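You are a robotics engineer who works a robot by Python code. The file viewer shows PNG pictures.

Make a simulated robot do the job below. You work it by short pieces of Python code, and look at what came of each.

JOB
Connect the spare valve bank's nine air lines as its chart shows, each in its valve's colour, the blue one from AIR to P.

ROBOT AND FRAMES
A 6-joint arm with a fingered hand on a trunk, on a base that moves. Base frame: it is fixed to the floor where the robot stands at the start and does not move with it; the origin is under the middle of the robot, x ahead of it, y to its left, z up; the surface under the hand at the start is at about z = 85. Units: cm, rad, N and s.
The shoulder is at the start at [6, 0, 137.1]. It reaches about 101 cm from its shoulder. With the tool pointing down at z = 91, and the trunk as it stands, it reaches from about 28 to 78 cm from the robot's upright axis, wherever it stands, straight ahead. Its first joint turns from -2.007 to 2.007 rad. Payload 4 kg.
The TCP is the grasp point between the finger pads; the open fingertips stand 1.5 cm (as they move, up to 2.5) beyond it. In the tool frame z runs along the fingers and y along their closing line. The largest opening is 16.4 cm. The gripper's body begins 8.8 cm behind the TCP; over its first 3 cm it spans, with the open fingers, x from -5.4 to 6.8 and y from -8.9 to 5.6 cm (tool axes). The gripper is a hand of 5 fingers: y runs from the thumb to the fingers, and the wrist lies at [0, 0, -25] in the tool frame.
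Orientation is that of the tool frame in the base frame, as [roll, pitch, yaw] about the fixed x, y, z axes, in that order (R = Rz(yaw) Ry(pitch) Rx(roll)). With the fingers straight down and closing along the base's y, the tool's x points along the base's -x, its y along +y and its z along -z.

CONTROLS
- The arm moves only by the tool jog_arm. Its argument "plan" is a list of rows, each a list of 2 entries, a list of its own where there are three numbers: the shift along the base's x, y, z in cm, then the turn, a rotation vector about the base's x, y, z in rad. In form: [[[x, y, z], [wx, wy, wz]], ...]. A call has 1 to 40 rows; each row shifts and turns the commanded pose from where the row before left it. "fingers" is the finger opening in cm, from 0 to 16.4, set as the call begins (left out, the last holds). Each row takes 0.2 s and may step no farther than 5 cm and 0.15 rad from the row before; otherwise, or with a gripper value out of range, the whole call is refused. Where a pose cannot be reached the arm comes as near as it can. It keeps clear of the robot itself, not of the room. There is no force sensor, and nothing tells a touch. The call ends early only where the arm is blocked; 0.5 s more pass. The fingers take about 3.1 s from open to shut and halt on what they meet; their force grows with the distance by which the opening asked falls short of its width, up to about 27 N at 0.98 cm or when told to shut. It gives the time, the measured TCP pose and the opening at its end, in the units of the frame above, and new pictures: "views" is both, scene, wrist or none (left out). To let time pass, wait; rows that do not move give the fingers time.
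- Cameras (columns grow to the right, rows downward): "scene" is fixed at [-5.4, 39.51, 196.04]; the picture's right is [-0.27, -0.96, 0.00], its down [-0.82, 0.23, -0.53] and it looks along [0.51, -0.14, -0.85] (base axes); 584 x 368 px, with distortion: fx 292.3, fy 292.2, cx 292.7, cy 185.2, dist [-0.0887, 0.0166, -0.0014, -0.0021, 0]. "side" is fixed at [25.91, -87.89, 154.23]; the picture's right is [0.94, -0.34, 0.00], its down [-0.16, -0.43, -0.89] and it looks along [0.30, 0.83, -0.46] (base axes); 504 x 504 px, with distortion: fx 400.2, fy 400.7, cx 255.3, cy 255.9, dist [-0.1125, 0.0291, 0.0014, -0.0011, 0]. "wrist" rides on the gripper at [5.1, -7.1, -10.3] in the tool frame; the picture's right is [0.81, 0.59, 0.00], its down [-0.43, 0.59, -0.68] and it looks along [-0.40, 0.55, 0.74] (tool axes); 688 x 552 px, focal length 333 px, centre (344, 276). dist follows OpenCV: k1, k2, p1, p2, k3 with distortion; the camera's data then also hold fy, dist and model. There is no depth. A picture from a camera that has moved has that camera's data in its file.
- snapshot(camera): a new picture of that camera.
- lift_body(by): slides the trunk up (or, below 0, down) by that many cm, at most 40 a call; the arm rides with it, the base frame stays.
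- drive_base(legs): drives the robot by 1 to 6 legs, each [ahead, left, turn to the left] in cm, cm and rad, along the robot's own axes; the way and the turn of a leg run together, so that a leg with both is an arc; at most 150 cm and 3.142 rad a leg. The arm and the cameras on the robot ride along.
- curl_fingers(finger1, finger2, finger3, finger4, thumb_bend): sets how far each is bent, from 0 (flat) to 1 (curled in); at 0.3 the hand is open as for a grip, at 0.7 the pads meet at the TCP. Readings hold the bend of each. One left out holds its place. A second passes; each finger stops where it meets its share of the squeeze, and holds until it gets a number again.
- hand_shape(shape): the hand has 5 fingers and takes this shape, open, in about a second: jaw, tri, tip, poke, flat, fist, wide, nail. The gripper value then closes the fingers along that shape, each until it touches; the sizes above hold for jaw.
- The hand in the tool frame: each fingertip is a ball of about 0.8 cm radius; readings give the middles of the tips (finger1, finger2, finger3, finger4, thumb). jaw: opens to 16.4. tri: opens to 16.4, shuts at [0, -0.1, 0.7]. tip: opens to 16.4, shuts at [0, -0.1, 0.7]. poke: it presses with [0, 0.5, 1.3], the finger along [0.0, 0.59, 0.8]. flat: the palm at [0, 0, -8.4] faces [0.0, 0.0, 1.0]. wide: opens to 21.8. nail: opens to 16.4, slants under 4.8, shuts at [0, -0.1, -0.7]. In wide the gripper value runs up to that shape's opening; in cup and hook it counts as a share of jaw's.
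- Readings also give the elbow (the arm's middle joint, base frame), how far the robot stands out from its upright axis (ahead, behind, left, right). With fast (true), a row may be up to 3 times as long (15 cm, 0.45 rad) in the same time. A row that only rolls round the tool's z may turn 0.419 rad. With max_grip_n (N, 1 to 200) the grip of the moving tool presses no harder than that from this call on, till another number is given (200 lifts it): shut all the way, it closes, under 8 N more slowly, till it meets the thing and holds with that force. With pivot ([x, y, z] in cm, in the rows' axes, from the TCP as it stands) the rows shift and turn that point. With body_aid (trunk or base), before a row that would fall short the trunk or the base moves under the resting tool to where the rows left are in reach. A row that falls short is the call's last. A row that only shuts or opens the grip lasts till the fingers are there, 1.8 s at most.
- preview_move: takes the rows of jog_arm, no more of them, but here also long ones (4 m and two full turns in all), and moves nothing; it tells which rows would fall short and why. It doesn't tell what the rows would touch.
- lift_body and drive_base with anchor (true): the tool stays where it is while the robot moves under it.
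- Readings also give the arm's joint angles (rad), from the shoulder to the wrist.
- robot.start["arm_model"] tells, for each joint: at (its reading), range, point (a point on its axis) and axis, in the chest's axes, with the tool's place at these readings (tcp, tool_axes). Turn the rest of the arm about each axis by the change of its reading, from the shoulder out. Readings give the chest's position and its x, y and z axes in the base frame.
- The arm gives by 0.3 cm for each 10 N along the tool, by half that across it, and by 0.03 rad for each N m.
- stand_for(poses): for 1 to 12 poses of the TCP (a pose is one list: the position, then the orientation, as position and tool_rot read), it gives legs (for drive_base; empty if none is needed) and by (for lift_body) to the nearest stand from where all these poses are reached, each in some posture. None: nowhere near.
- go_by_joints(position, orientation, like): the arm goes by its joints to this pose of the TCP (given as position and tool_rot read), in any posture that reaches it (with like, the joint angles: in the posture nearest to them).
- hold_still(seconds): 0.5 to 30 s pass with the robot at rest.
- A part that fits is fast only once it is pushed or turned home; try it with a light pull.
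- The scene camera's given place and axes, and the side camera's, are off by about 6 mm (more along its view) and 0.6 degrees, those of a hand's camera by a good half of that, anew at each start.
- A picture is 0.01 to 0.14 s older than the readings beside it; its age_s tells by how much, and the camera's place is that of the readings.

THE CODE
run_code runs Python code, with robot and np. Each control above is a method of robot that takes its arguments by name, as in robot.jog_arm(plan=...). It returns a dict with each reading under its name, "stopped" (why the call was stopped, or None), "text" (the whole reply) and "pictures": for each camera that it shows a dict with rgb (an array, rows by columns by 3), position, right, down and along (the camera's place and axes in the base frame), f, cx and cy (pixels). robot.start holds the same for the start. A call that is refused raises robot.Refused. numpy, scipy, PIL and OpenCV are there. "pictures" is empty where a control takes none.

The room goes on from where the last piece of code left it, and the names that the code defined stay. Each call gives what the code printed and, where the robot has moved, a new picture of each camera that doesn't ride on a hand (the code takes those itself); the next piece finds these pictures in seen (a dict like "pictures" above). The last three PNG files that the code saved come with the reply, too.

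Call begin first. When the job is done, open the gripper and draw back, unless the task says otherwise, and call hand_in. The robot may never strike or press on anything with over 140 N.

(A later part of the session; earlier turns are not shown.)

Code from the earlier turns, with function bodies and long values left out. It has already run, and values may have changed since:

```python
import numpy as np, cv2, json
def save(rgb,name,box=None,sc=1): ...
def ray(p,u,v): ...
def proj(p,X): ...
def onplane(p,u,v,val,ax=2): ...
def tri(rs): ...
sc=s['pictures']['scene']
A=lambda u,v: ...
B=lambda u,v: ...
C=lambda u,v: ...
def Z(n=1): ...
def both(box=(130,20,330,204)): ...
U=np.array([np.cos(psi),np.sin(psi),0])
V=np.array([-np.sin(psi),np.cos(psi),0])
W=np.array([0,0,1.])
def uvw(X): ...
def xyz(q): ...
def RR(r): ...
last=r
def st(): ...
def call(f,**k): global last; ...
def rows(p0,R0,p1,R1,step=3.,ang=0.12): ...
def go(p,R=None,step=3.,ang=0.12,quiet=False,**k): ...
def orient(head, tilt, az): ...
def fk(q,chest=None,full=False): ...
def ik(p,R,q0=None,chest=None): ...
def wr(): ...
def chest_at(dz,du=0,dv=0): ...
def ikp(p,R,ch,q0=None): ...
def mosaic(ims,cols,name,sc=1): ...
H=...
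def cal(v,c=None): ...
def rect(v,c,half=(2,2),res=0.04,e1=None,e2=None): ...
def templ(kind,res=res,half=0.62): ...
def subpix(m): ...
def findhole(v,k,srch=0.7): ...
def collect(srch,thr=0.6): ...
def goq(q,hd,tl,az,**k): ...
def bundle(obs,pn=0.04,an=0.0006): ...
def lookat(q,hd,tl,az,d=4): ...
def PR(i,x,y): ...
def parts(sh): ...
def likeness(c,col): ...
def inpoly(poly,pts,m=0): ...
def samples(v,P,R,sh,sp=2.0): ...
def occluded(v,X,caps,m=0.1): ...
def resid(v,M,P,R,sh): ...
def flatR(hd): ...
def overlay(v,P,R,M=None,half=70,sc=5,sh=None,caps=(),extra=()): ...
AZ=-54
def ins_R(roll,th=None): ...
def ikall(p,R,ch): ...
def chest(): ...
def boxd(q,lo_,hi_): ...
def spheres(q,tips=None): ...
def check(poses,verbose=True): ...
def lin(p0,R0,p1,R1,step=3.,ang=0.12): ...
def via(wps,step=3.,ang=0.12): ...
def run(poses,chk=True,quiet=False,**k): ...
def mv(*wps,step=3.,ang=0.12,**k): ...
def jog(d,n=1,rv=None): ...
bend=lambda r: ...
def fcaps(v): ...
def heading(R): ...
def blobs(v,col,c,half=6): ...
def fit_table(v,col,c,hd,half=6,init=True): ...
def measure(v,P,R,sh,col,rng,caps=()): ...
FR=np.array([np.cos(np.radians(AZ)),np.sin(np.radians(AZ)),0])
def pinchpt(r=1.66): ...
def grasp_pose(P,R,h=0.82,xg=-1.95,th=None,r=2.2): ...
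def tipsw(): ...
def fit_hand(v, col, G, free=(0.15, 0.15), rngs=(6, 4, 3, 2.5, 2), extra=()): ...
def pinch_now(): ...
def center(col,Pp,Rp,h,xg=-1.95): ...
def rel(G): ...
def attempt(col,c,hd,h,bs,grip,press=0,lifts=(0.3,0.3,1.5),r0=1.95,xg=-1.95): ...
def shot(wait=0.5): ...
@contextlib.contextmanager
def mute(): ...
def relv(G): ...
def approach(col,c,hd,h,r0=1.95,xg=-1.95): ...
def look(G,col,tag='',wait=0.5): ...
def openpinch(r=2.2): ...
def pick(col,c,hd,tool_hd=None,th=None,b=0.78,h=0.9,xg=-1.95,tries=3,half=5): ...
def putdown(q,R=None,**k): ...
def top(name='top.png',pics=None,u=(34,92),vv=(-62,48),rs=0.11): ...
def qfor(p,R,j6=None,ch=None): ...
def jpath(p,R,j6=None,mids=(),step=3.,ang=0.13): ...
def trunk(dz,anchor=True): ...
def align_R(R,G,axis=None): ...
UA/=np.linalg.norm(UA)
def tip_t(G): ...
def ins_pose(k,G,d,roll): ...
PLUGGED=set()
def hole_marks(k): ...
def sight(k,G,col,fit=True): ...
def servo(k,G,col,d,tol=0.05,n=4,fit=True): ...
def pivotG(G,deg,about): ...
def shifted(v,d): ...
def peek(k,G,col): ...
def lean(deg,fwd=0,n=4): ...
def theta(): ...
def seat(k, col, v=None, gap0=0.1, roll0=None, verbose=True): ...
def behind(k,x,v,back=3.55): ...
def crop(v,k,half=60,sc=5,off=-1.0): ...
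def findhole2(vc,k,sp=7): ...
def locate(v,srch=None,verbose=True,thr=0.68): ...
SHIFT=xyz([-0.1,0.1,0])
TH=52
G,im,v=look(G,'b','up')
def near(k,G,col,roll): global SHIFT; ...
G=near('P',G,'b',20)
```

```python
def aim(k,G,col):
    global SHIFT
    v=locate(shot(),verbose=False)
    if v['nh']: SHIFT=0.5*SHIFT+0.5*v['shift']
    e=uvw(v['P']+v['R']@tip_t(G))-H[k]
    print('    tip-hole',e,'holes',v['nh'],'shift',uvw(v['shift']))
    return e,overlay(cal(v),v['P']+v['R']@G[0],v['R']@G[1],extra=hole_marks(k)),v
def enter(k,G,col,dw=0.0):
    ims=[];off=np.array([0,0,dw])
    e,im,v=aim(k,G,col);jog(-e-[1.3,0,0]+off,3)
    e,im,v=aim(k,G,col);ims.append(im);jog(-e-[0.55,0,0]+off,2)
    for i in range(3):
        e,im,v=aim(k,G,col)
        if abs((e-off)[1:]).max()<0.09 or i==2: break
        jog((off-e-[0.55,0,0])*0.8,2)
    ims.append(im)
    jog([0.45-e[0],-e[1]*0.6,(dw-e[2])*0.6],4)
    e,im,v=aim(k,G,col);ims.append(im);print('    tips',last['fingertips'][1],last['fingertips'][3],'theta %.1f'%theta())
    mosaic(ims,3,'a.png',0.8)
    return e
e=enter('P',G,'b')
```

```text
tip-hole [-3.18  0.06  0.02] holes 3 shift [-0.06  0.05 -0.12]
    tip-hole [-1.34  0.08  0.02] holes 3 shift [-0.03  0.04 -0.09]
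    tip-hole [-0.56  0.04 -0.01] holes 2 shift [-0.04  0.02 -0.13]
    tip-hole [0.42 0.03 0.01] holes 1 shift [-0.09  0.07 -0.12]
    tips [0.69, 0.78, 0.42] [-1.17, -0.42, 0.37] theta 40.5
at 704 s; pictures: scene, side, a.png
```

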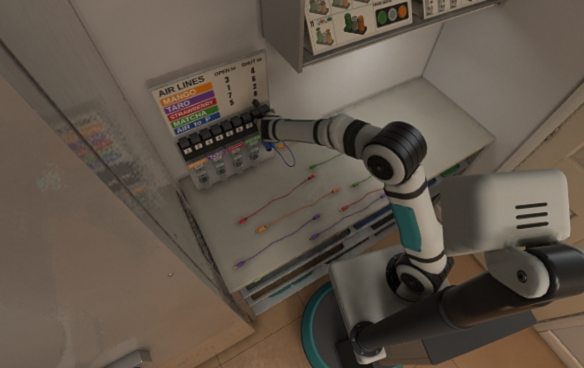

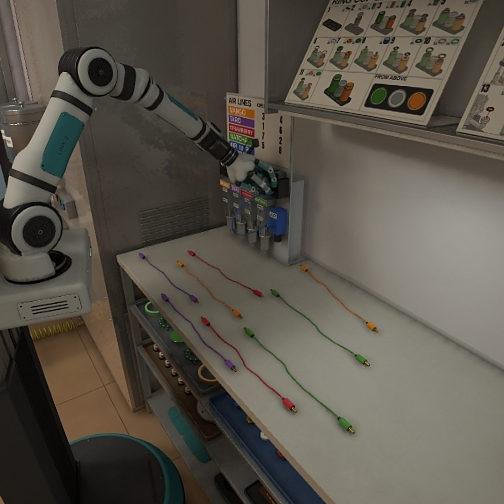

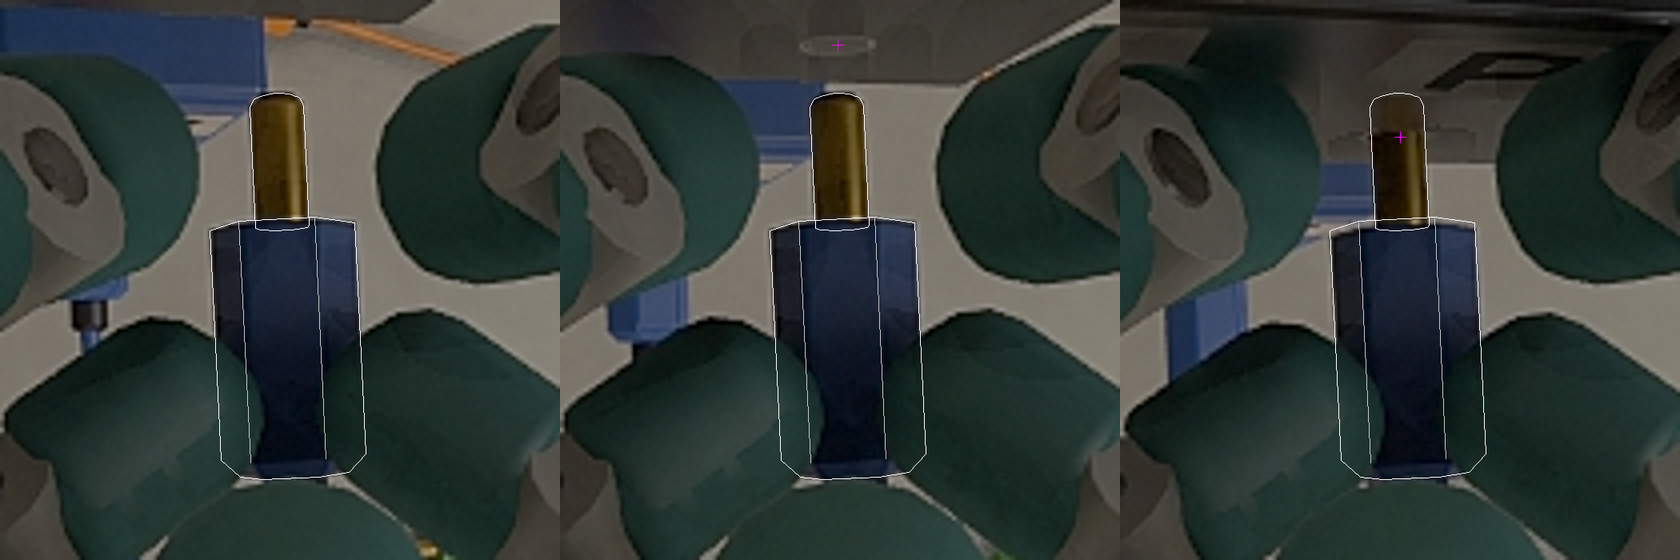

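```python
def upvec():
    u_=st()[1]@(FR*np.sin(np.radians(TH))-np.array([0,0,np.cos(np.radians(TH))]));u_=u_-UA*(u_@UA);return u_/np.linalg.norm(u_)
def deepen(k,G,col):
    call('curl_fingers',finger1=bend(2.05),thumb_bend=bend(2.05))
    jog([0.25,0,0],2)
    lean(max(0,48-theta()),0.15)
    call('curl_fingers',finger1=bend(1.7),thumb_bend=bend(1.7))
    jog([0.6,0,0],4);v=shot();im1=crop(v,k);print('    pinch',uvw(pinch_now())-H[k],'theta %.1f'%theta())
    jog([-0.35,0,0],2)
    call('curl_fingers',finger2=bend(2.1),finger4=bend(2.1))
    jog(uvw(-1.6*UA+0.2*upvec()),3)
    call('curl_fingers',finger1=bend(2.9),thumb_bend=bend(2.9))
    PLUGGED.add(k)
    x,im,v=seat(k,col,None,0.5,np.arctan2(-(upvec()@V),upvec()@W))
    return x,v,[im1,cv2.resize(im,(600,600))]
def home(k,col,x,v,total=2.1):
    tgt=xyz(H[k]+[-x[0]-3.45,x[1],x[2]])-0.18*upvec();d=uvw(tgt-(v['P']+v['R']@pinchpt(1.1)));print('    to behind',d)
    if np.linalg.norm(d)>2.2: raise RuntimeError('far')
    jog(d,3)
    call('curl_fingers',finger2=0.78,finger4=0.78);call('hold_still',seconds=0.5)
    ims=[];p00=st()[0];done=0
    print('    clamp',uvw(pinch_now())-H[k])
    for stp in (0.9,0.5,0.4,0.3):
        jog([stp,0,0],3);done+=stp
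        pp=uvw(pinch_now())-H[k];print('    cmd %.1f pinch'%done,pp,'tcp',uvw(st()[0]-p00))
        if pp[0]>-2.7: print('    SLIPPED');break
    v=shot();ims.append(crop(v,k))
    jog([-(done-(st()[0]-p00)@UA)-0.35,0,0],3)
    call('curl_fingers',finger2=bend(2.1),finger4=bend(2.1))
    jog(uvw(-1.0*UA+1.5*upvec()),3)
    call('curl_fingers',finger1=bend(3.6),thumb_bend=bend(3.6))
    x,im,v=seat(k,col,None,0.05,x[3]);ims+=[crop(v,k),cv2.resize(im,(600,600))]
    return x,v,ims
x,v,ims=deepen('P',G,'b')
if 0.1<x[0]<0.9:
    x,v,ims2=home('P','b',x,v);ims+=ims2
mosaic(ims,3,'a.png',0.75)
```

```text
pinch [-2.23  0.23  0.55] theta 48.0
    holes 7:0.82 res 0.02 shift [-0.1   0.09 -0.12]
    seat gap 0.47 off [ 0.   -0.15] roll,pitch,yaw [-22.69  -1.     1.42] n 59
    to behind [-0.15 -0.31 -0.55]
    clamp [-4.14  0.11  0.5 ]
    cmd 0.9 pinch [-3.74  0.09  0.39] tcp [ 0.5   0.03 -0.05]
    cmd 1.4 pinch [-3.56 -0.03  0.34] tcp [ 0.74 -0.04  0.01]
    cmd 1.8 pinch [-3.56  0.27  0.41] tcp [0.85 0.23 0.16]
    cmd 2.1 pinch [-3.53  0.11  0.32] tcp [0.94 0.14 0.14]
    no holes seen
    seat gap -0.01 off [0.   0.03] roll,pitch,yaw [-25.15  -0.94   0.34] n 54
at 726 s; pictures: scene, side, a.png
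```

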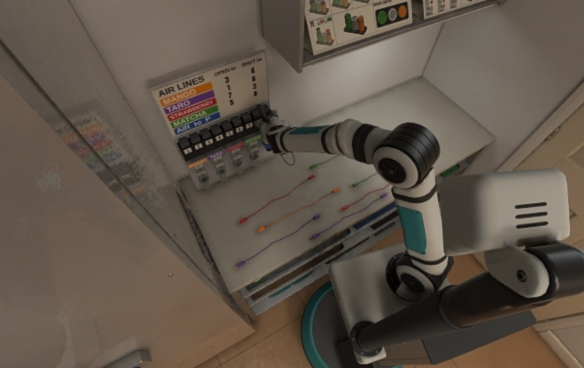

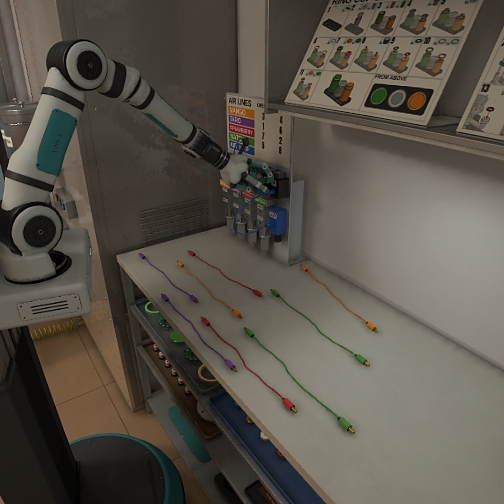

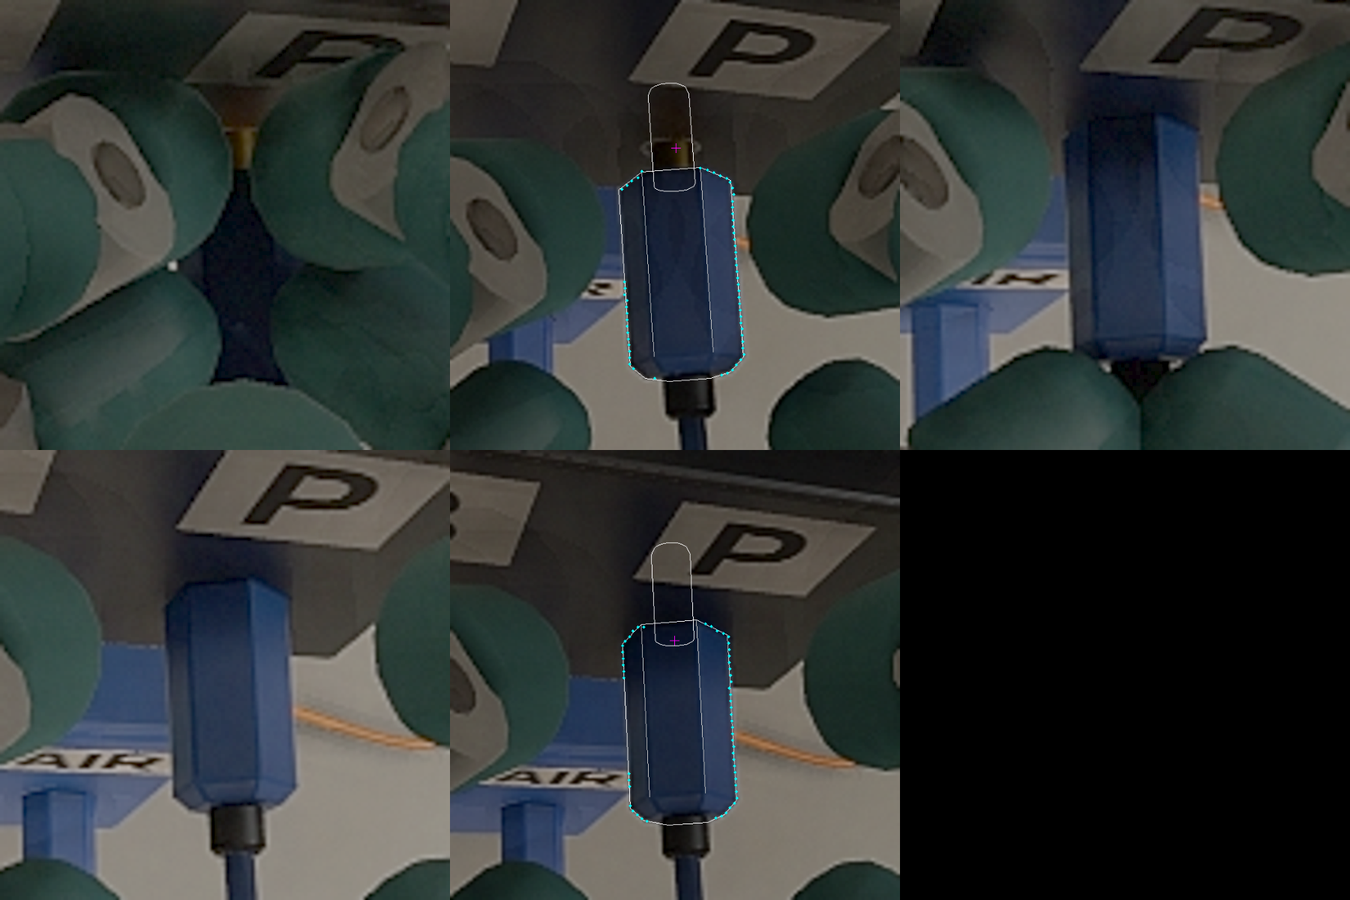

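```python
def retreat(d=8):
    p,R=st();mv((p-R[:,2]*d*0.6+upvec()*d*0.4,None),step=2,quiet=True)
    call('curl_fingers',finger1=bend(4),thumb_bend=bend(4))
retreat(10)
mv((xyz([56,-14,120]),orient(-50,40,AZ)))
def views2(name='a.png'):
    a=robot.snapshot(camera='side')['pictures']['side']['rgb'][140:370,115:345];b=robot.snapshot(camera='scene')['pictures']['scene']['rgb'][110:275,180:345]
    f=lambda x:(255*(cv2.resize(x,(900,900),interpolation=cv2.INTER_CUBIC)/255.)**0.75).astype(np.uint8)
    mosaic([f(a),f(b)],2,name)
mv((xyz([50,-35,116]),orient(-50,30,AZ)))
views2()
for dz in (-5,-15,-25):
  for c in ([68.3,-8.5],[50.5,-19.7],[43.3,-8.8]):
    print(dz,c,[(hd,[np.round(q[4:],2).tolist() for q in ikall(xyz(c+[86]),orient(hd,TH,AZ),chest_at(dz))]) for hd in (88,78,68)])
```

```text
check ok e 0.00 jump 0.06 j4..6 [-1.15  0.61 -2.57] [-0.85  0.71 -2.32] {}
  at [ 56.23 -13.93 119.74] err [ 0.23  0.07 -0.26] 0.004 q [-0.859, 0.709, -2.309]
  CHECK BAD e 2.28 jump 0.13 j4..6 [-0.82  0.48 -3.  ] [-0.47  0.66 -2.39] {}
Traceback (most recent call last):
  File "code56", line 10, in <module>
    mv((xyz([50,-35,116]),orient(-50,30,AZ)))
    ~~^^^^^^^^^^^^^^^^^^^^^^^^^^^^^^^^^^^^^^^
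  File "code17", line 46, in mv
    def mv(*wps,step=3.,ang=0.12,**k): return run(via(wps,step,ang),**k)
                                              ~~~^^^^^^^^^^^^^^^^^^^^^^^
  File "code17", line 36, in run
    if not ok or any(d<(0 if kk[1]!='tip' else -0.4) for kk,d in near.items()): raise RuntimeError('path refused by my check '+str(near))
                                                                                ^^^^^^^^^^^^^^^^^^^^^^^^^^^^^^^^^^^^^^^^^^^^^^^^^^^^^^^^^
RuntimeError: path refused by my check {}
at 731 s; pictures: scene, side
```

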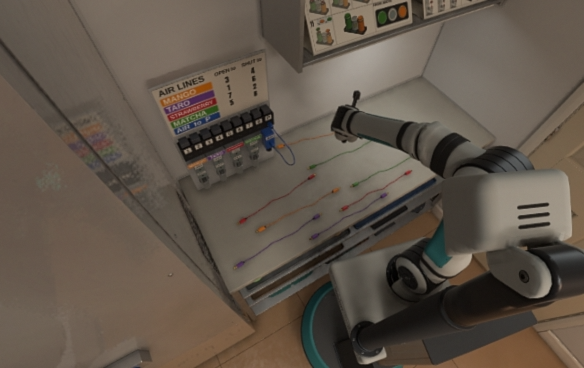

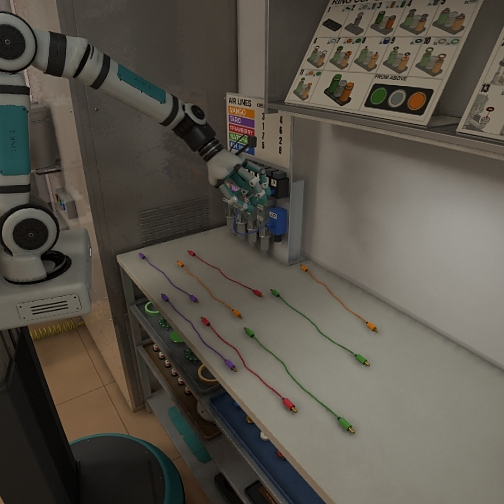

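```python
def views2(name='a.png'):
    a=robot.snapshot(camera='side')['pictures']['side']['rgb'][140:370,115:345];b=robot.snapshot(camera='scene')['pictures']['scene']['rgb'][110:275,180:345]
    f=lambda x:(255*(cv2.resize(x,(900,900),interpolation=cv2.INTER_CUBIC)/255.)**0.75).astype(np.uint8)
    mosaic([f(a),f(b)],2,name)
for dz in (-5,-15,-25):
  for c in ([68.3,-8.5],[50.5,-19.7],[43.3,-8.8]):
    print(dz,c,[(hd,[np.round(q[4:],2).tolist() for q in ikall(xyz(c+[86]),orient(hd,TH,AZ),chest_at(dz))]) for hd in (88,78,68)])
run(jpath(xyz([50.5,-21,100]),orient(78,TH,AZ),0))
views2()
```

```text
-5 [68.3, -8.5] [(88, [[0.85, 1.36, 0.15]]), (78, [[0.98, 1.19, 0.1]]), (68, [[1.14, 1.05, 0.04]])]
-5 [50.5, -19.7] [(88, [[0.7, 1.26, -0.23]]), (78, [[0.83, 1.16, -0.24]]), (68, [[0.98, 1.07, -0.27]])]
-5 [43.3, -8.8] [(88, [[0.87, 1.02, -0.45]]), (78, [[1.04, 0.96, -0.51]]), (68, [[1.23, 0.92, -0.59]])]
-15 [68.3, -8.5] [(88, [[0.85, 1.35, 0.14]]), (78, [[0.97, 1.2, 0.12]]), (68, [[1.12, 1.07, 0.09]])]
-15 [50.5, -19.7] [(88, [[0.69, 1.3, -0.19]]), (78, [[0.81, 1.2, -0.18]]), (68, [[0.95, 1.11, -0.2]])]
-15 [43.3, -8.8] [(88, [[0.83, 1.08, -0.37]]), (78, [[0.98, 1.01, -0.41]]), (68, [[1.16, 0.96, -0.47]])]
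-25 [68.3, -8.5] [(88, [[0.84, 1.4, 0.19]]), (78, [[0.94, 1.26, 0.2]]), (68, [[1.07, 1.11, 0.19]])]
-25 [50.5, -19.7] [(88, [[0.68, 1.39, -0.12]]), (78, [[0.78, 1.29, -0.1]]), (68, [[0.9, 1.19, -0.09]])]
-25 [43.3, -8.8] [(88, [[0.78, 1.18, -0.25]]), (78, [[0.91, 1.1, -0.26]]), (68, [[1.06, 1.03, -0.29]])]
  check ok e 0.00 jump 0.07 j4..6 [-0.81  0.74 -2.24] [ 0.76  1.35 -0.05] {}
  at [ 50.27 -21.2  100.04] err [-0.23 -0.2   0.04] 0.003 q [0.752, 1.354, -0.052]
at 739 s; pictures: scene, side, a.png
```

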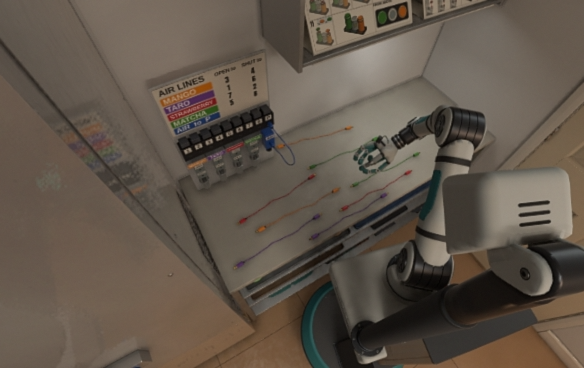

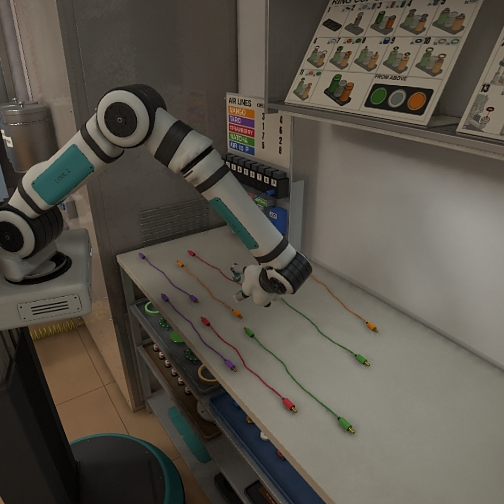

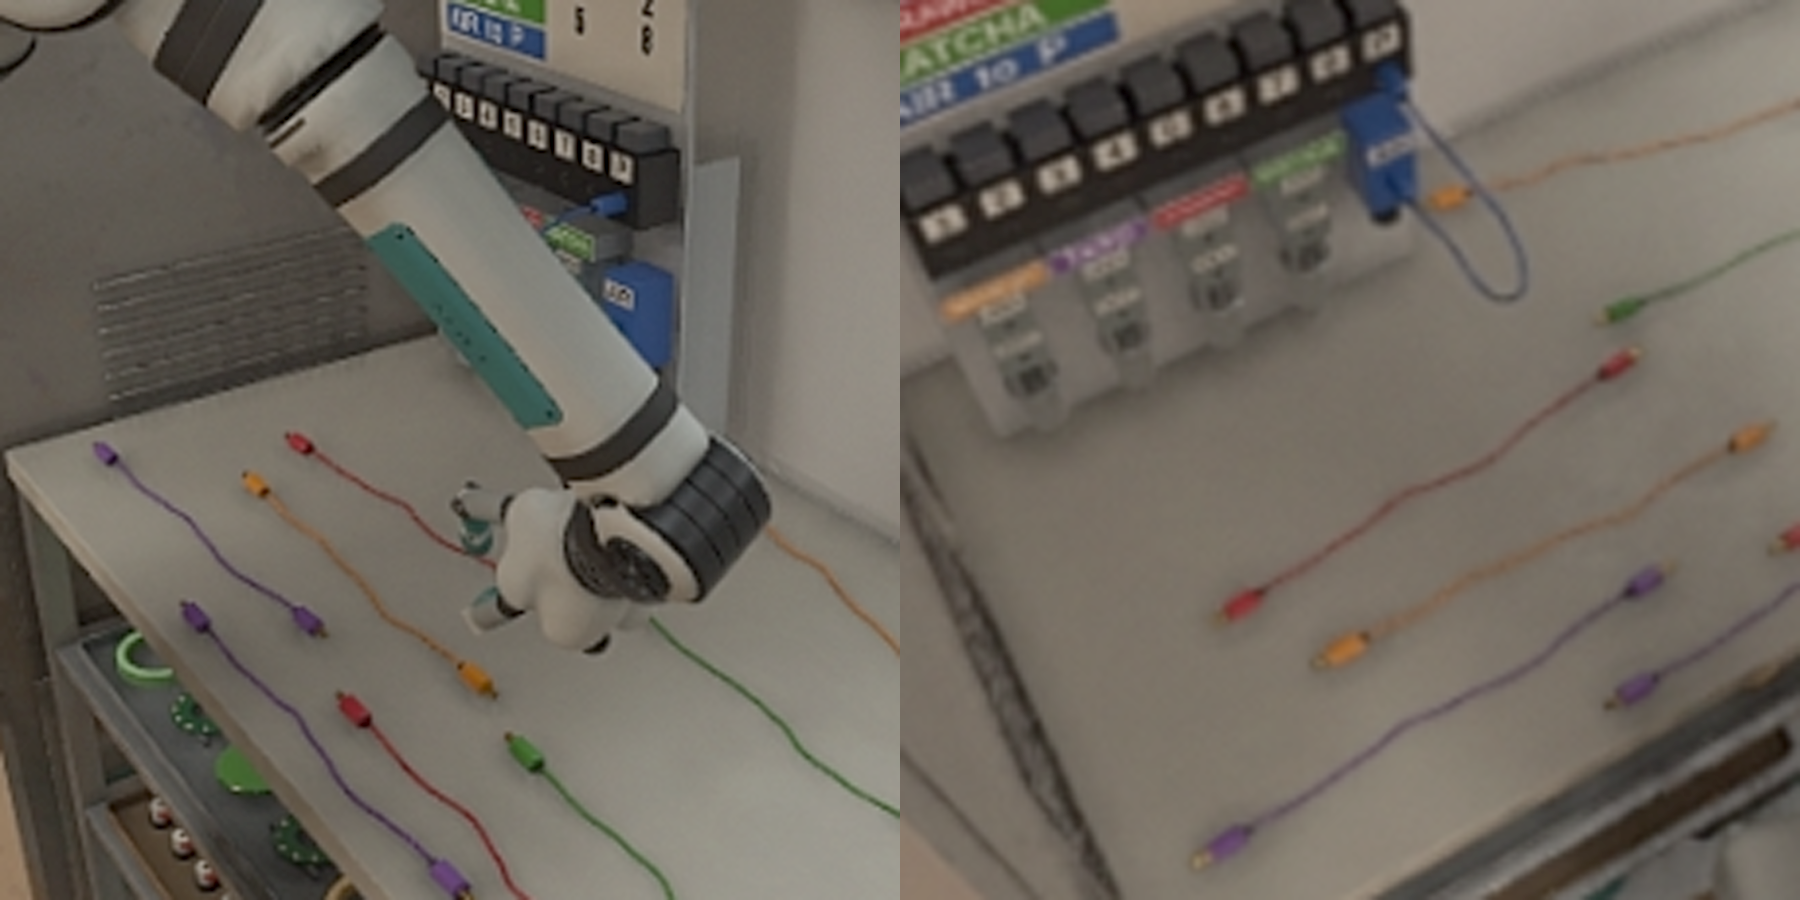

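```python
def onv(p,x,y,vv):
    o,d=ray(p,x,y);o,d=uvw(o),uvw(d);return o+d*(vv-o[1])/d[1]
for x_,y_ in [(1505,300),(1525,265),(1500,210),(1470,275),(1440,235),(1450,150)]: print(onv(sc,(x_-900)/5.4545+180-.4,y_/5.4545+110-.4,6.4))
run(jpath(xyz([58,-12,108]),orient(-68,TH,AZ),-1.5))
mv((xyz([63.2,-4.2,94]),None))
v=shot();save(v['rgb'],'a.png',None,1.2)
```

```text
[ 62.38   6.4  105.1 ]
[ 59.71   6.4  112.18]
[ 62.9    6.4  114.51]
[ 67.45   6.4  102.22]
[ 71.95   6.4  102.04]
[ 69.59   6.4  113.87]
  CHECK BAD e 1.42 jump 0.09 j4..6 [-1.26  0.95 -1.47] [ 0.69  1.41 -0.07] {}
Traceback (most recent call last):
  File "code58", line 4, in <module>
    run(jpath(xyz([58,-12,108]),orient(-68,TH,AZ),-1.5))
    ~~~^^^^^^^^^^^^^^^^^^^^^^^^^^^^^^^^^^^^^^^^^^^^^^^^^
  File "code17", line 36, in run
    if not ok or any(d<(0 if kk[1]!='tip' else -0.4) for kk,d in near.items()): raise RuntimeError('path refused by my check '+str(near))
                                                                                ^^^^^^^^^^^^^^^^^^^^^^^^^^^^^^^^^^^^^^^^^^^^^^^^^^^^^^^^^
RuntimeError: path refused by my check {}
at 739 s; pictures: none, as the robot has not moved
```

```python
def spin(p,R,j6=None,zmin=92,umax=None):
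    q0=np.array(last['joint angles']);q1=qfor(p,R,j6)
    ps=jpath(p,R,j6);n=len(ps)
    for a in (0,0.35,0.7,1.0):
        out=[]
        for i,(pp,RR_) in enumerate(ps):
            t=(i+1)/n;pf=fk(q0+(q1-q0)*t)[0];out.append((pp+(pf-pp)*a if i<n-1 else pp,RR_))
        with mute(): ok,near=check(out,False)
        if ok and min(x[0][2] for x in out)>=min(zmin,p[2]-.1,st()[0][2]-.1) and max(np.linalg.norm(b[0]-c[0]) for b,c in zip(out,out[1:]+out[-1:]))<4.9:
            return run(out)
    raise RuntimeError('no spin path')
spin(xyz([56,-14,106]),orient(-68,TH,AZ),-1.5)
views2('b.png')
mv((xyz([61,-7,98]),None))
v=shot();save(v['rgb'],'a.png',None,1.2)
```

```text
check ok e 0.00 jump 0.09 j4..6 [-1.34  0.91 -1.38] [ 0.68  1.39 -0.08] {}
  at [ 55.94 -14.16 105.97] err [-0.06 -0.16 -0.03] 0.009 q [-1.335, 0.904, -1.393]
  check ok e 0.00 jump 0.08 j4..6 [-1.33  0.92 -1.36] [-1.28  0.95 -1.3 ] {}
  at [60.94 -6.73 98.13] err [-0.06  0.27  0.13] 0.006 q [-1.278, 0.958, -1.299]
at 748 s; pictures: scene, side, b.png, a.png
```

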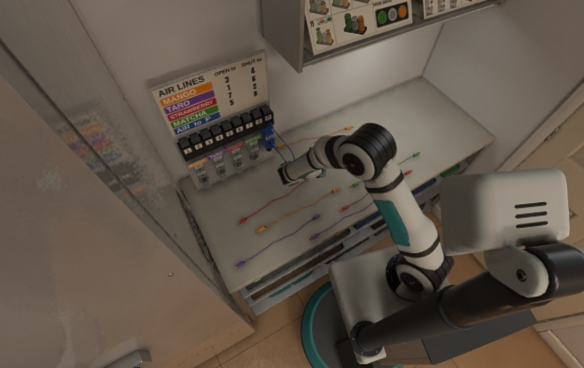

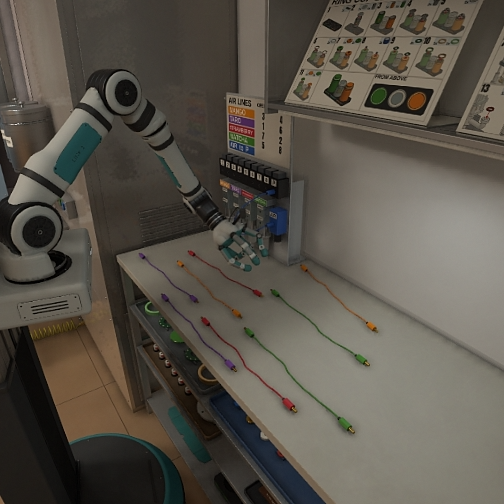

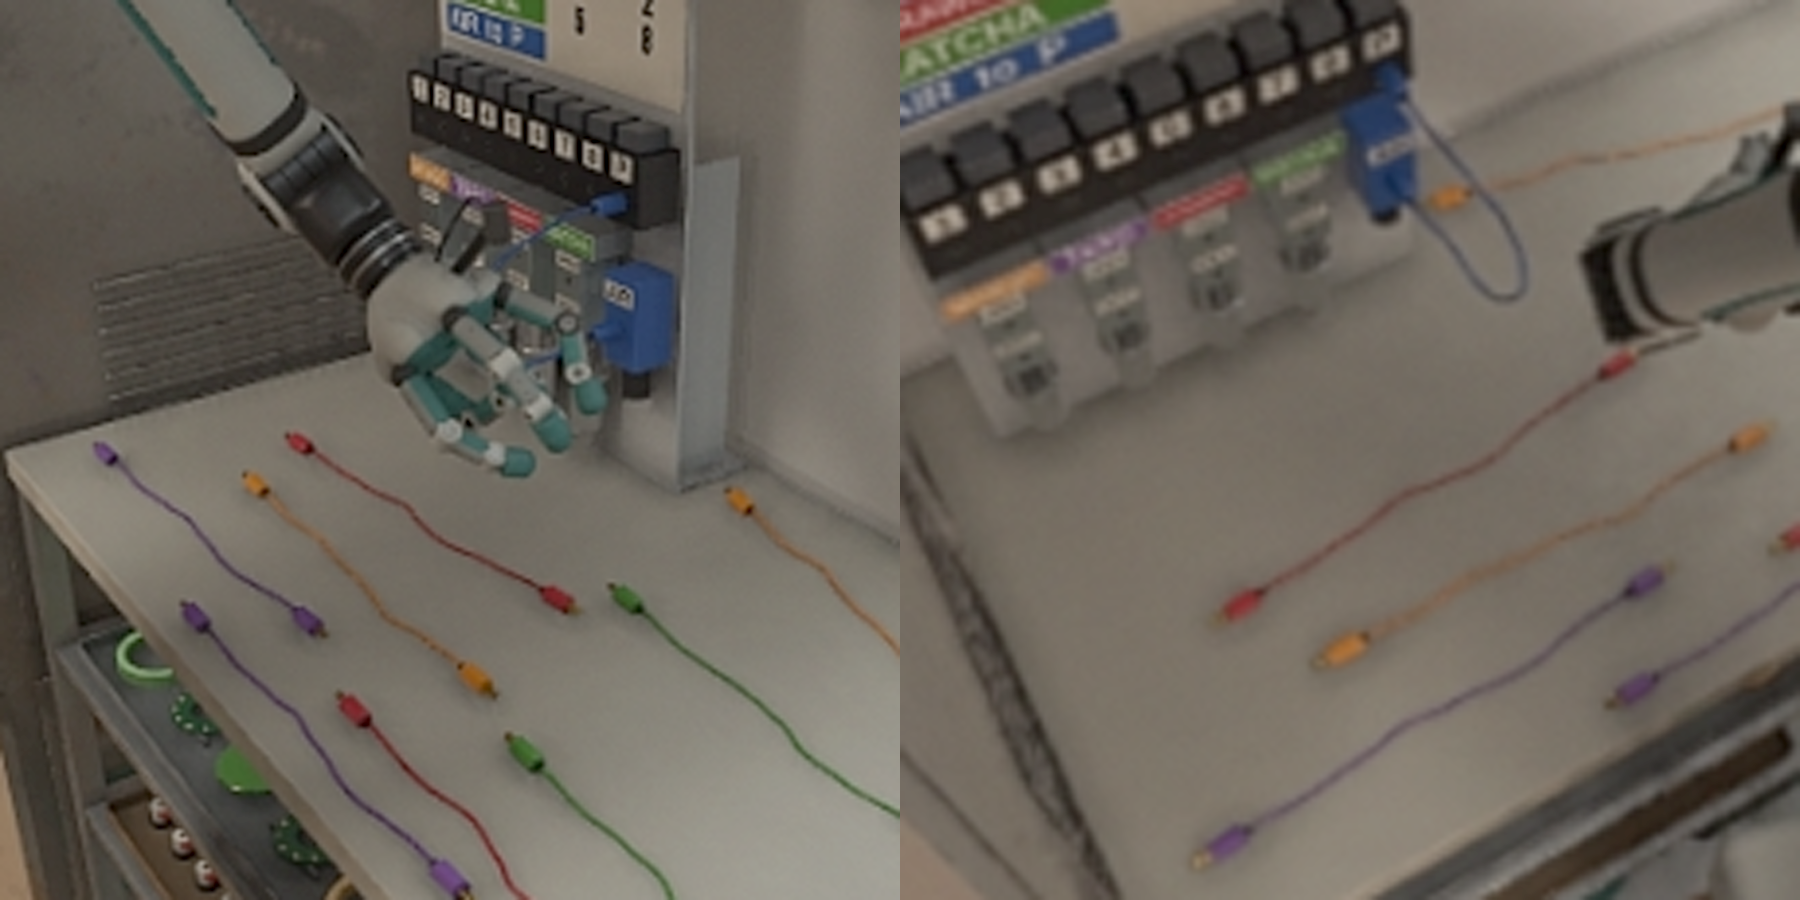

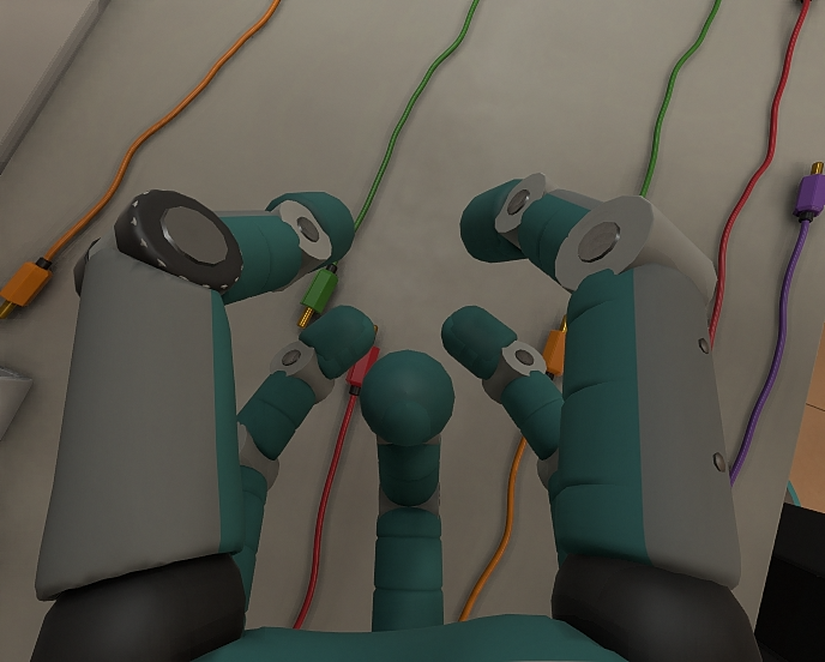

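```python
def hoverpose(c,hd,z=94,th=None):
    R=orient(hd,th or TH,AZ);h=np.cos(np.radians(hd))*U+np.sin(np.radians(hd))*V
    return xyz([c[0],c[1],z])-h*(1.6+(z-94)*0.2),R
mv(hoverpose([63.9,-5.2],-68),step=2)
G=pick('r',[63.9,-5.2],-83,tool_hd=-68)
mv((xyz([59.5,-16,89]),orient(-85,TH,AZ)),(xyz([58,-35,88.5]),orient(-90,TH,AZ)),(xyz([57.5,-55,88.5]),orient(-90,TH,AZ)),step=1.8)
putdown([57.5,-56])
jog([0,0,6],3)
mv(hoverpose([79.7,-37.6],-78,100),hoverpose([79.7,-37.6],-78,94))
v=shot();save(v['rgb'],'a.png',None,1.0)
```

```text
check ok e 0.00 jump 0.05 j4..6 [-1.27  0.96 -1.29] [-1.26  0.97 -1.27] {}
  at [63.39 -3.87 93.97] err [ 0.09 -0.16 -0.03] 0.005 q [-1.267, 0.969, -1.265]
  plug [ 63.8   -7.   -83.67  85.68] n 80 med 0.08
    open [-2.03  1.7   0.35  0.17]
    closed along,side,above,pitch [-1.95  1.09  0.78  3.97] plug z 85.83 tip h [1.45 1.48] 0.7 0.7
    lifted along,side,above,pitch [-1.95  1.09  0.74  3.84] plug z 87.53 tip h [3.14 3.17] 0.7 0.7
  check ok e 0.00 jump 0.04 j4..6 [-1.52  0.72 -1.53] [-1.24  0.98 -1.18] {('table', 'tip'): 2.3}
  at [ 57.39 -54.69  88.47] err [-0.11  0.31 -0.03] 0.009 q [-1.541, 0.717, -1.491]
  check ok e 0.00 jump 0.04 j4..6 [-1.54  0.71 -1.51] [-1.54  0.71 -1.5 ] {('table', 'tip'): 1.0}
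  at [ 57.4  -56.12  87.42] err [-0.1  -0.12  0.22] 0.000 q [-1.539, 0.709, -1.511]
  check ok e 0.00 jump 0.08 j4..6 [-1.34  0.74 -1.96] [-1.1   0.95 -1.76] {}
  at [ 79.37 -36.06  94.05] err [ 0.01 -0.03  0.05] 0.005 q [-1.126, 0.918, -1.923]
at 775 s; pictures: scene, side, pick0.png, a.png
```

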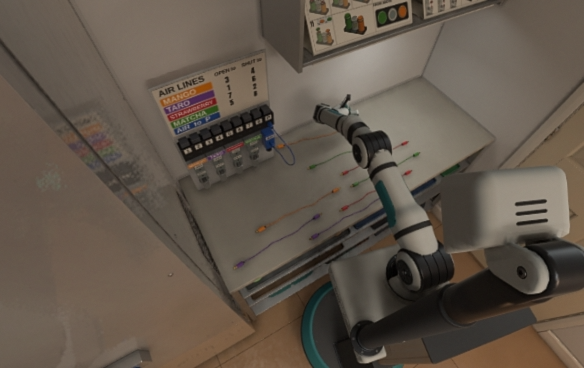

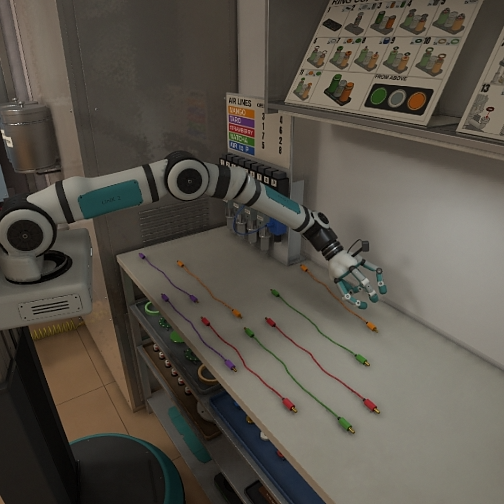

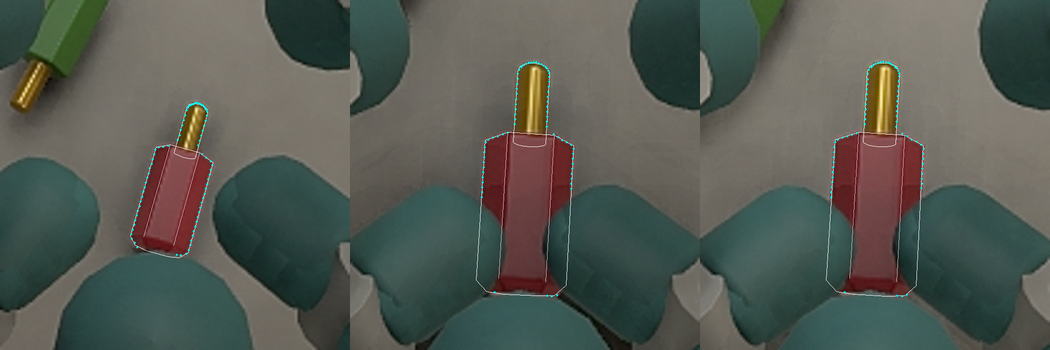

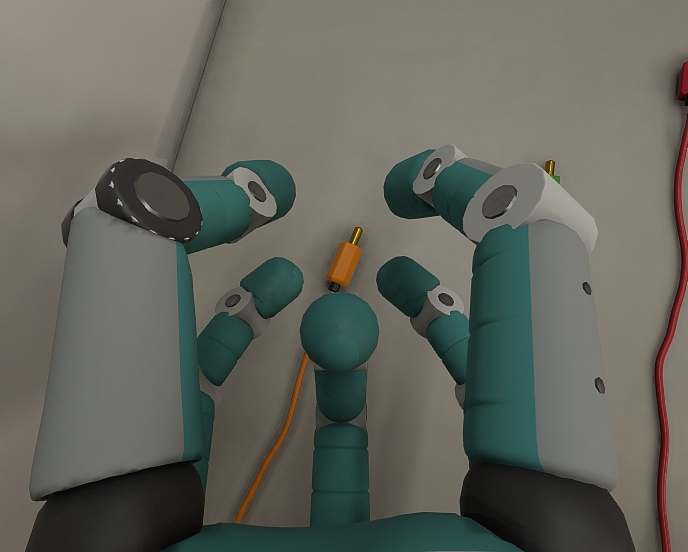

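```python
G=pick('o',[79.5,-37.7],-100,tool_hd=-80)
mv((xyz([77,-26,100]),orient(-70,TH,AZ)),(xyz([70,-14,111]),orient(-55,TH,AZ)),(xyz([62,-8,118]),orient(-45,TH,AZ)),(xyz([60,-6,128]),orient(-45,TH,AZ)),step=1.3,ang=0.06)
G,im,v=look(G,'o','up',2);views2()
```

```text
plug [  79.36  -39.55 -100.87   85.68] n 78 med 0.06
    open [-2.16  1.66  0.2  -0.11]
    closed along,side,above,pitch [-2.01  1.06  0.53  2.7 ] plug z 85.94 tip h [1.36 1.41] 0.7 0.7
    lifted along,side,above,pitch [-2.03  1.11  0.64  4.78] plug z 87.79 tip h [3.27 3.29] 0.7 0.7
  check ok e 0.00 jump 0.08 j4..6 [-1.32  0.74 -2.13] [-1.06  0.93 -1.72] {}
  at [ 59.9   -5.8  128.11] err [-0.1   0.2   0.11] 0.002 q [-1.058, 0.876, -2.136]
    up along,side,above,pitch [-2.01  1.07  0.64 16.85] plug z 127.60 tip h [42.67 42.76] 0.7 0.71
at 798 s; pictures: scene, side, pick0.png, a.png
```

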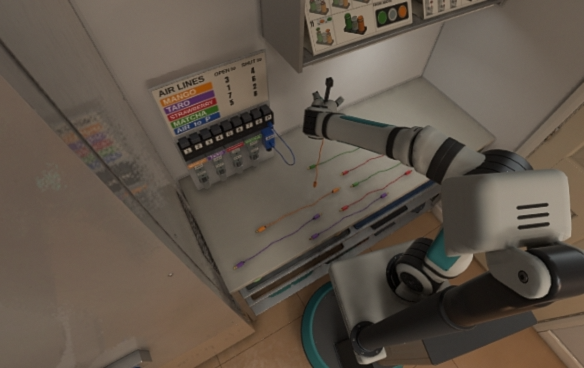

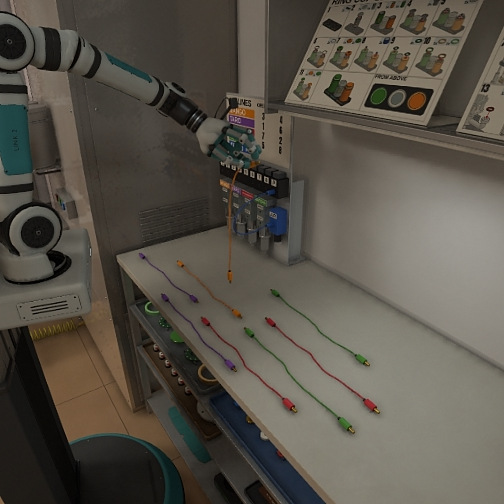

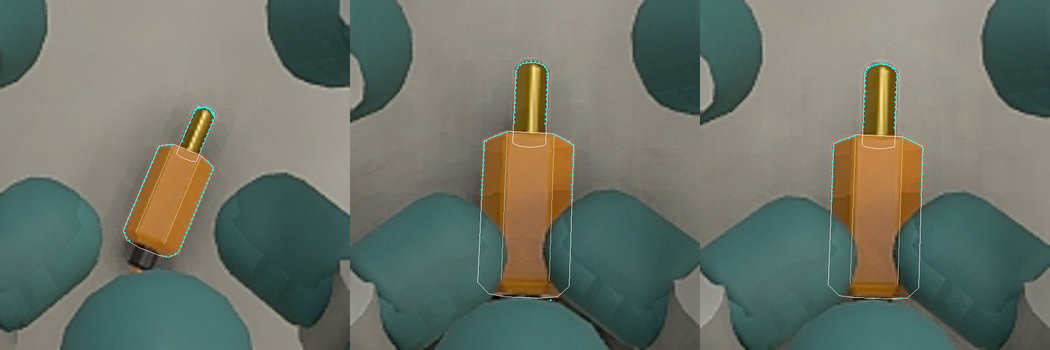

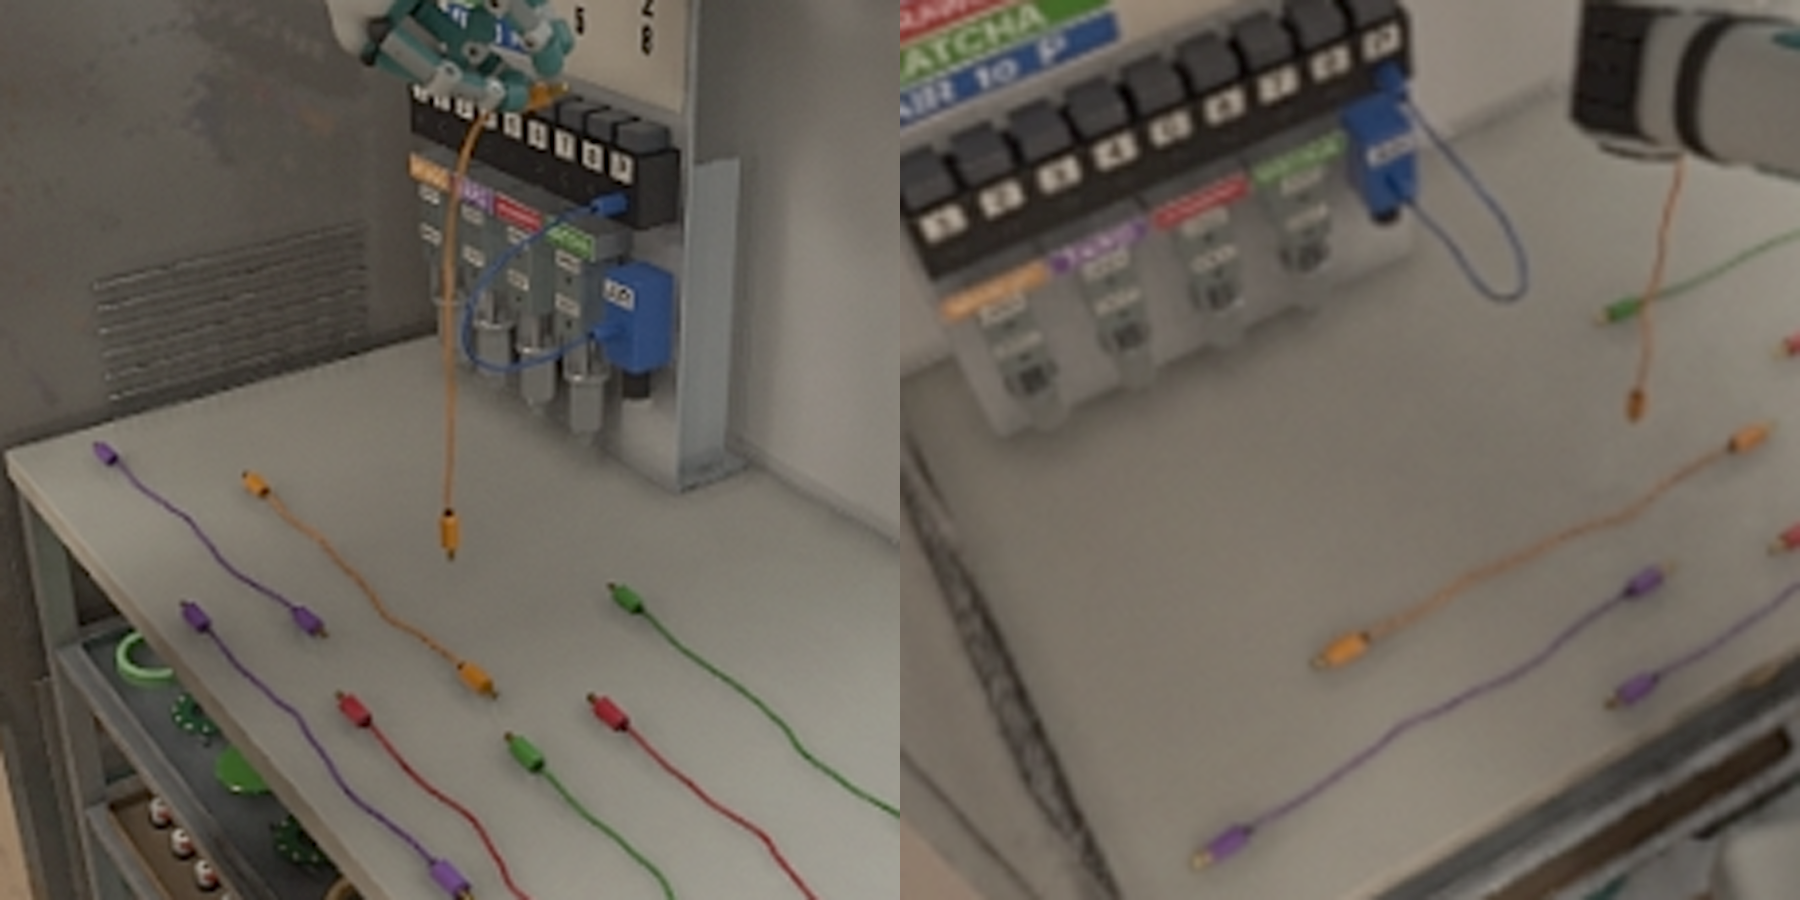

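```python
mv((xyz([62.5,-3,127]),orient(-50,TH,AZ)),step=1);call('hold_still',seconds=2)
mv((xyz([62.5,-4,123]),orient(-55,TH,AZ)),(xyz([62.3,-11,117]),orient(-70,TH,AZ)),(xyz([62.3,-25,102]),orient(-88,TH,AZ)),(xyz([62.3,-36,90]),None),(xyz([62.3,-38,87.8]),None),step=1.5,ang=0.08)
openpinch(2.3);jog([0,0,16],6)
top()
for dv in (10,13):
 for dz in (-45,-55):
  print(dv,dz)
  for k,ros in [('oS',(-15,-30,-45)),('oO',(-15,-30,-45)),('pS',(-60,-75)),('pO',(-60,-75)),('rS',(0,-15,-30)),('gS',(0,-10))]:
    print('  ',k,[(ro,[np.round(q[4:],2).tolist() for q in ikall(xyz(H[k]-[2.5,0,0]),ins_R(ro,44),chest_at(dz,0,dv))]) for ro in ros])
```

```text
check ok e 0.00 jump 0.04 j4..6 [-1.06  0.91 -2.11] [-1.05  0.99 -2.04] {}
  at [ 62.51  -3.23 127.02] err [ 0.01 -0.23  0.02] 0.007 q [-1.044, 0.986, -2.051]
  check ok e 0.00 jump 0.05 j4..6 [-1.41  0.86 -2.01] [-1.06  1.07 -1.38] {('table', 'tip'): 1.6}
  at [ 62.4  -37.79  87.81] err [0.1  0.21 0.01] 0.010 q [-1.412, 0.867, -1.36]
10 -45
   oS [(-15, []), (-30, [[0.26, 0.38, 2.89]]), (-45, [[1.04, 0.34, 2.29]])]
   oO [(-15, []), (-30, [[0.21, 0.48, 2.94]]), (-45, [[0.84, 0.4, 2.5]])]
   pS [(-60, [[1.64, 0.58, 1.8]]), (-75, [[1.94, 0.77, 1.67]])]
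   pO [(-60, [[1.49, 0.59, 1.97]]), (-75, [[1.85, 0.74, 1.8]])]
   rS [(0, [[-0.31, 0.57, 2.96]]), (-15, [[0.16, 0.48, 2.66]]), (-30, [[0.72, 0.48, 2.28]])]
   gS [(0, [[-0.14, 0.52, 2.71]]), (-10, [[0.2, 0.51, 2.49]])]
10 -55
   oS [(-15, []), (-30, [[0.17, 0.62, 2.99]]), (-45, [[0.65, 0.5, 2.71]])]
   oO [(-15, []), (-30, []), (-45, [[0.55, 0.58, 2.82]])]
   pS [(-60, [[1.3, 0.61, 2.2]]), (-75, [[1.71, 0.71, 1.99]])]
   pO [(-60, [[1.17, 0.64, 2.36]]), (-75, [[1.59, 0.7, 2.14]])]
   rS [(0, [[-0.23, 0.8, 2.85]]), (-15, [[0.11, 0.72, 2.72]]), (-30, [[0.51, 0.67, 2.54]])]
   gS [(0, [[-0.1, 0.76, 2.66]]), (-10, [[0.14, 0.74, 2.56]])]
13 -45
   oS [(-15, []), (-30, [[0.37, 0.39, 2.76]]), (-45, [[1.1, 0.38, 2.2]])]
   oO [(-15, []), (-30, [[0.3, 0.48, 2.83]]), (-45, [[0.91, 0.43, 2.4]])]
   pS [(-60, [[1.61, 0.63, 1.8]]), (-75, [[1.9, 0.81, 1.69]])]
   pO [(-60, [[1.48, 0.64, 1.95]]), (-75, [[1.81, 0.79, 1.81]])]
   rS [(0, [[-0.25, 0.55, 2.87]]), (-15, [[0.25, 0.49, 2.55]]), (-30, [[0.78, 0.51, 2.2]])]
   gS [(0, [[-0.06, 0.52, 2.6]]), (-10, [[0.28, 0.52, 2.38]])]
13 -55
   oS [(-15, []), (-30, [[0.24, 0.61, 2.9]]), (-45, [[0.72, 0.52, 2.62]])]
   oO [(-15, []), (-30, [[0.21, 0.72, 2.94]]), (-45, [[0.62, 0.6, 2.74]])]
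   pS [(-60, [[1.31, 0.66, 2.17]]), (-75, [[1.68, 0.76, 2.0]])]
   pO [(-60, [[1.19, 0.69, 2.32]]), (-75, [[1.58, 0.76, 2.14]])]
   rS [(0, [[-0.18, 0.78, 2.78]]), (-15, [[0.17, 0.72, 2.64]]), (-30, [[0.56, 0.7, 2.46]])]
   gS [(0, [[-0.04, 0.76, 2.58]]), (-10, [[0.2, 0.75, 2.48]])]
at 812 s; pictures: scene, side, top.png
```

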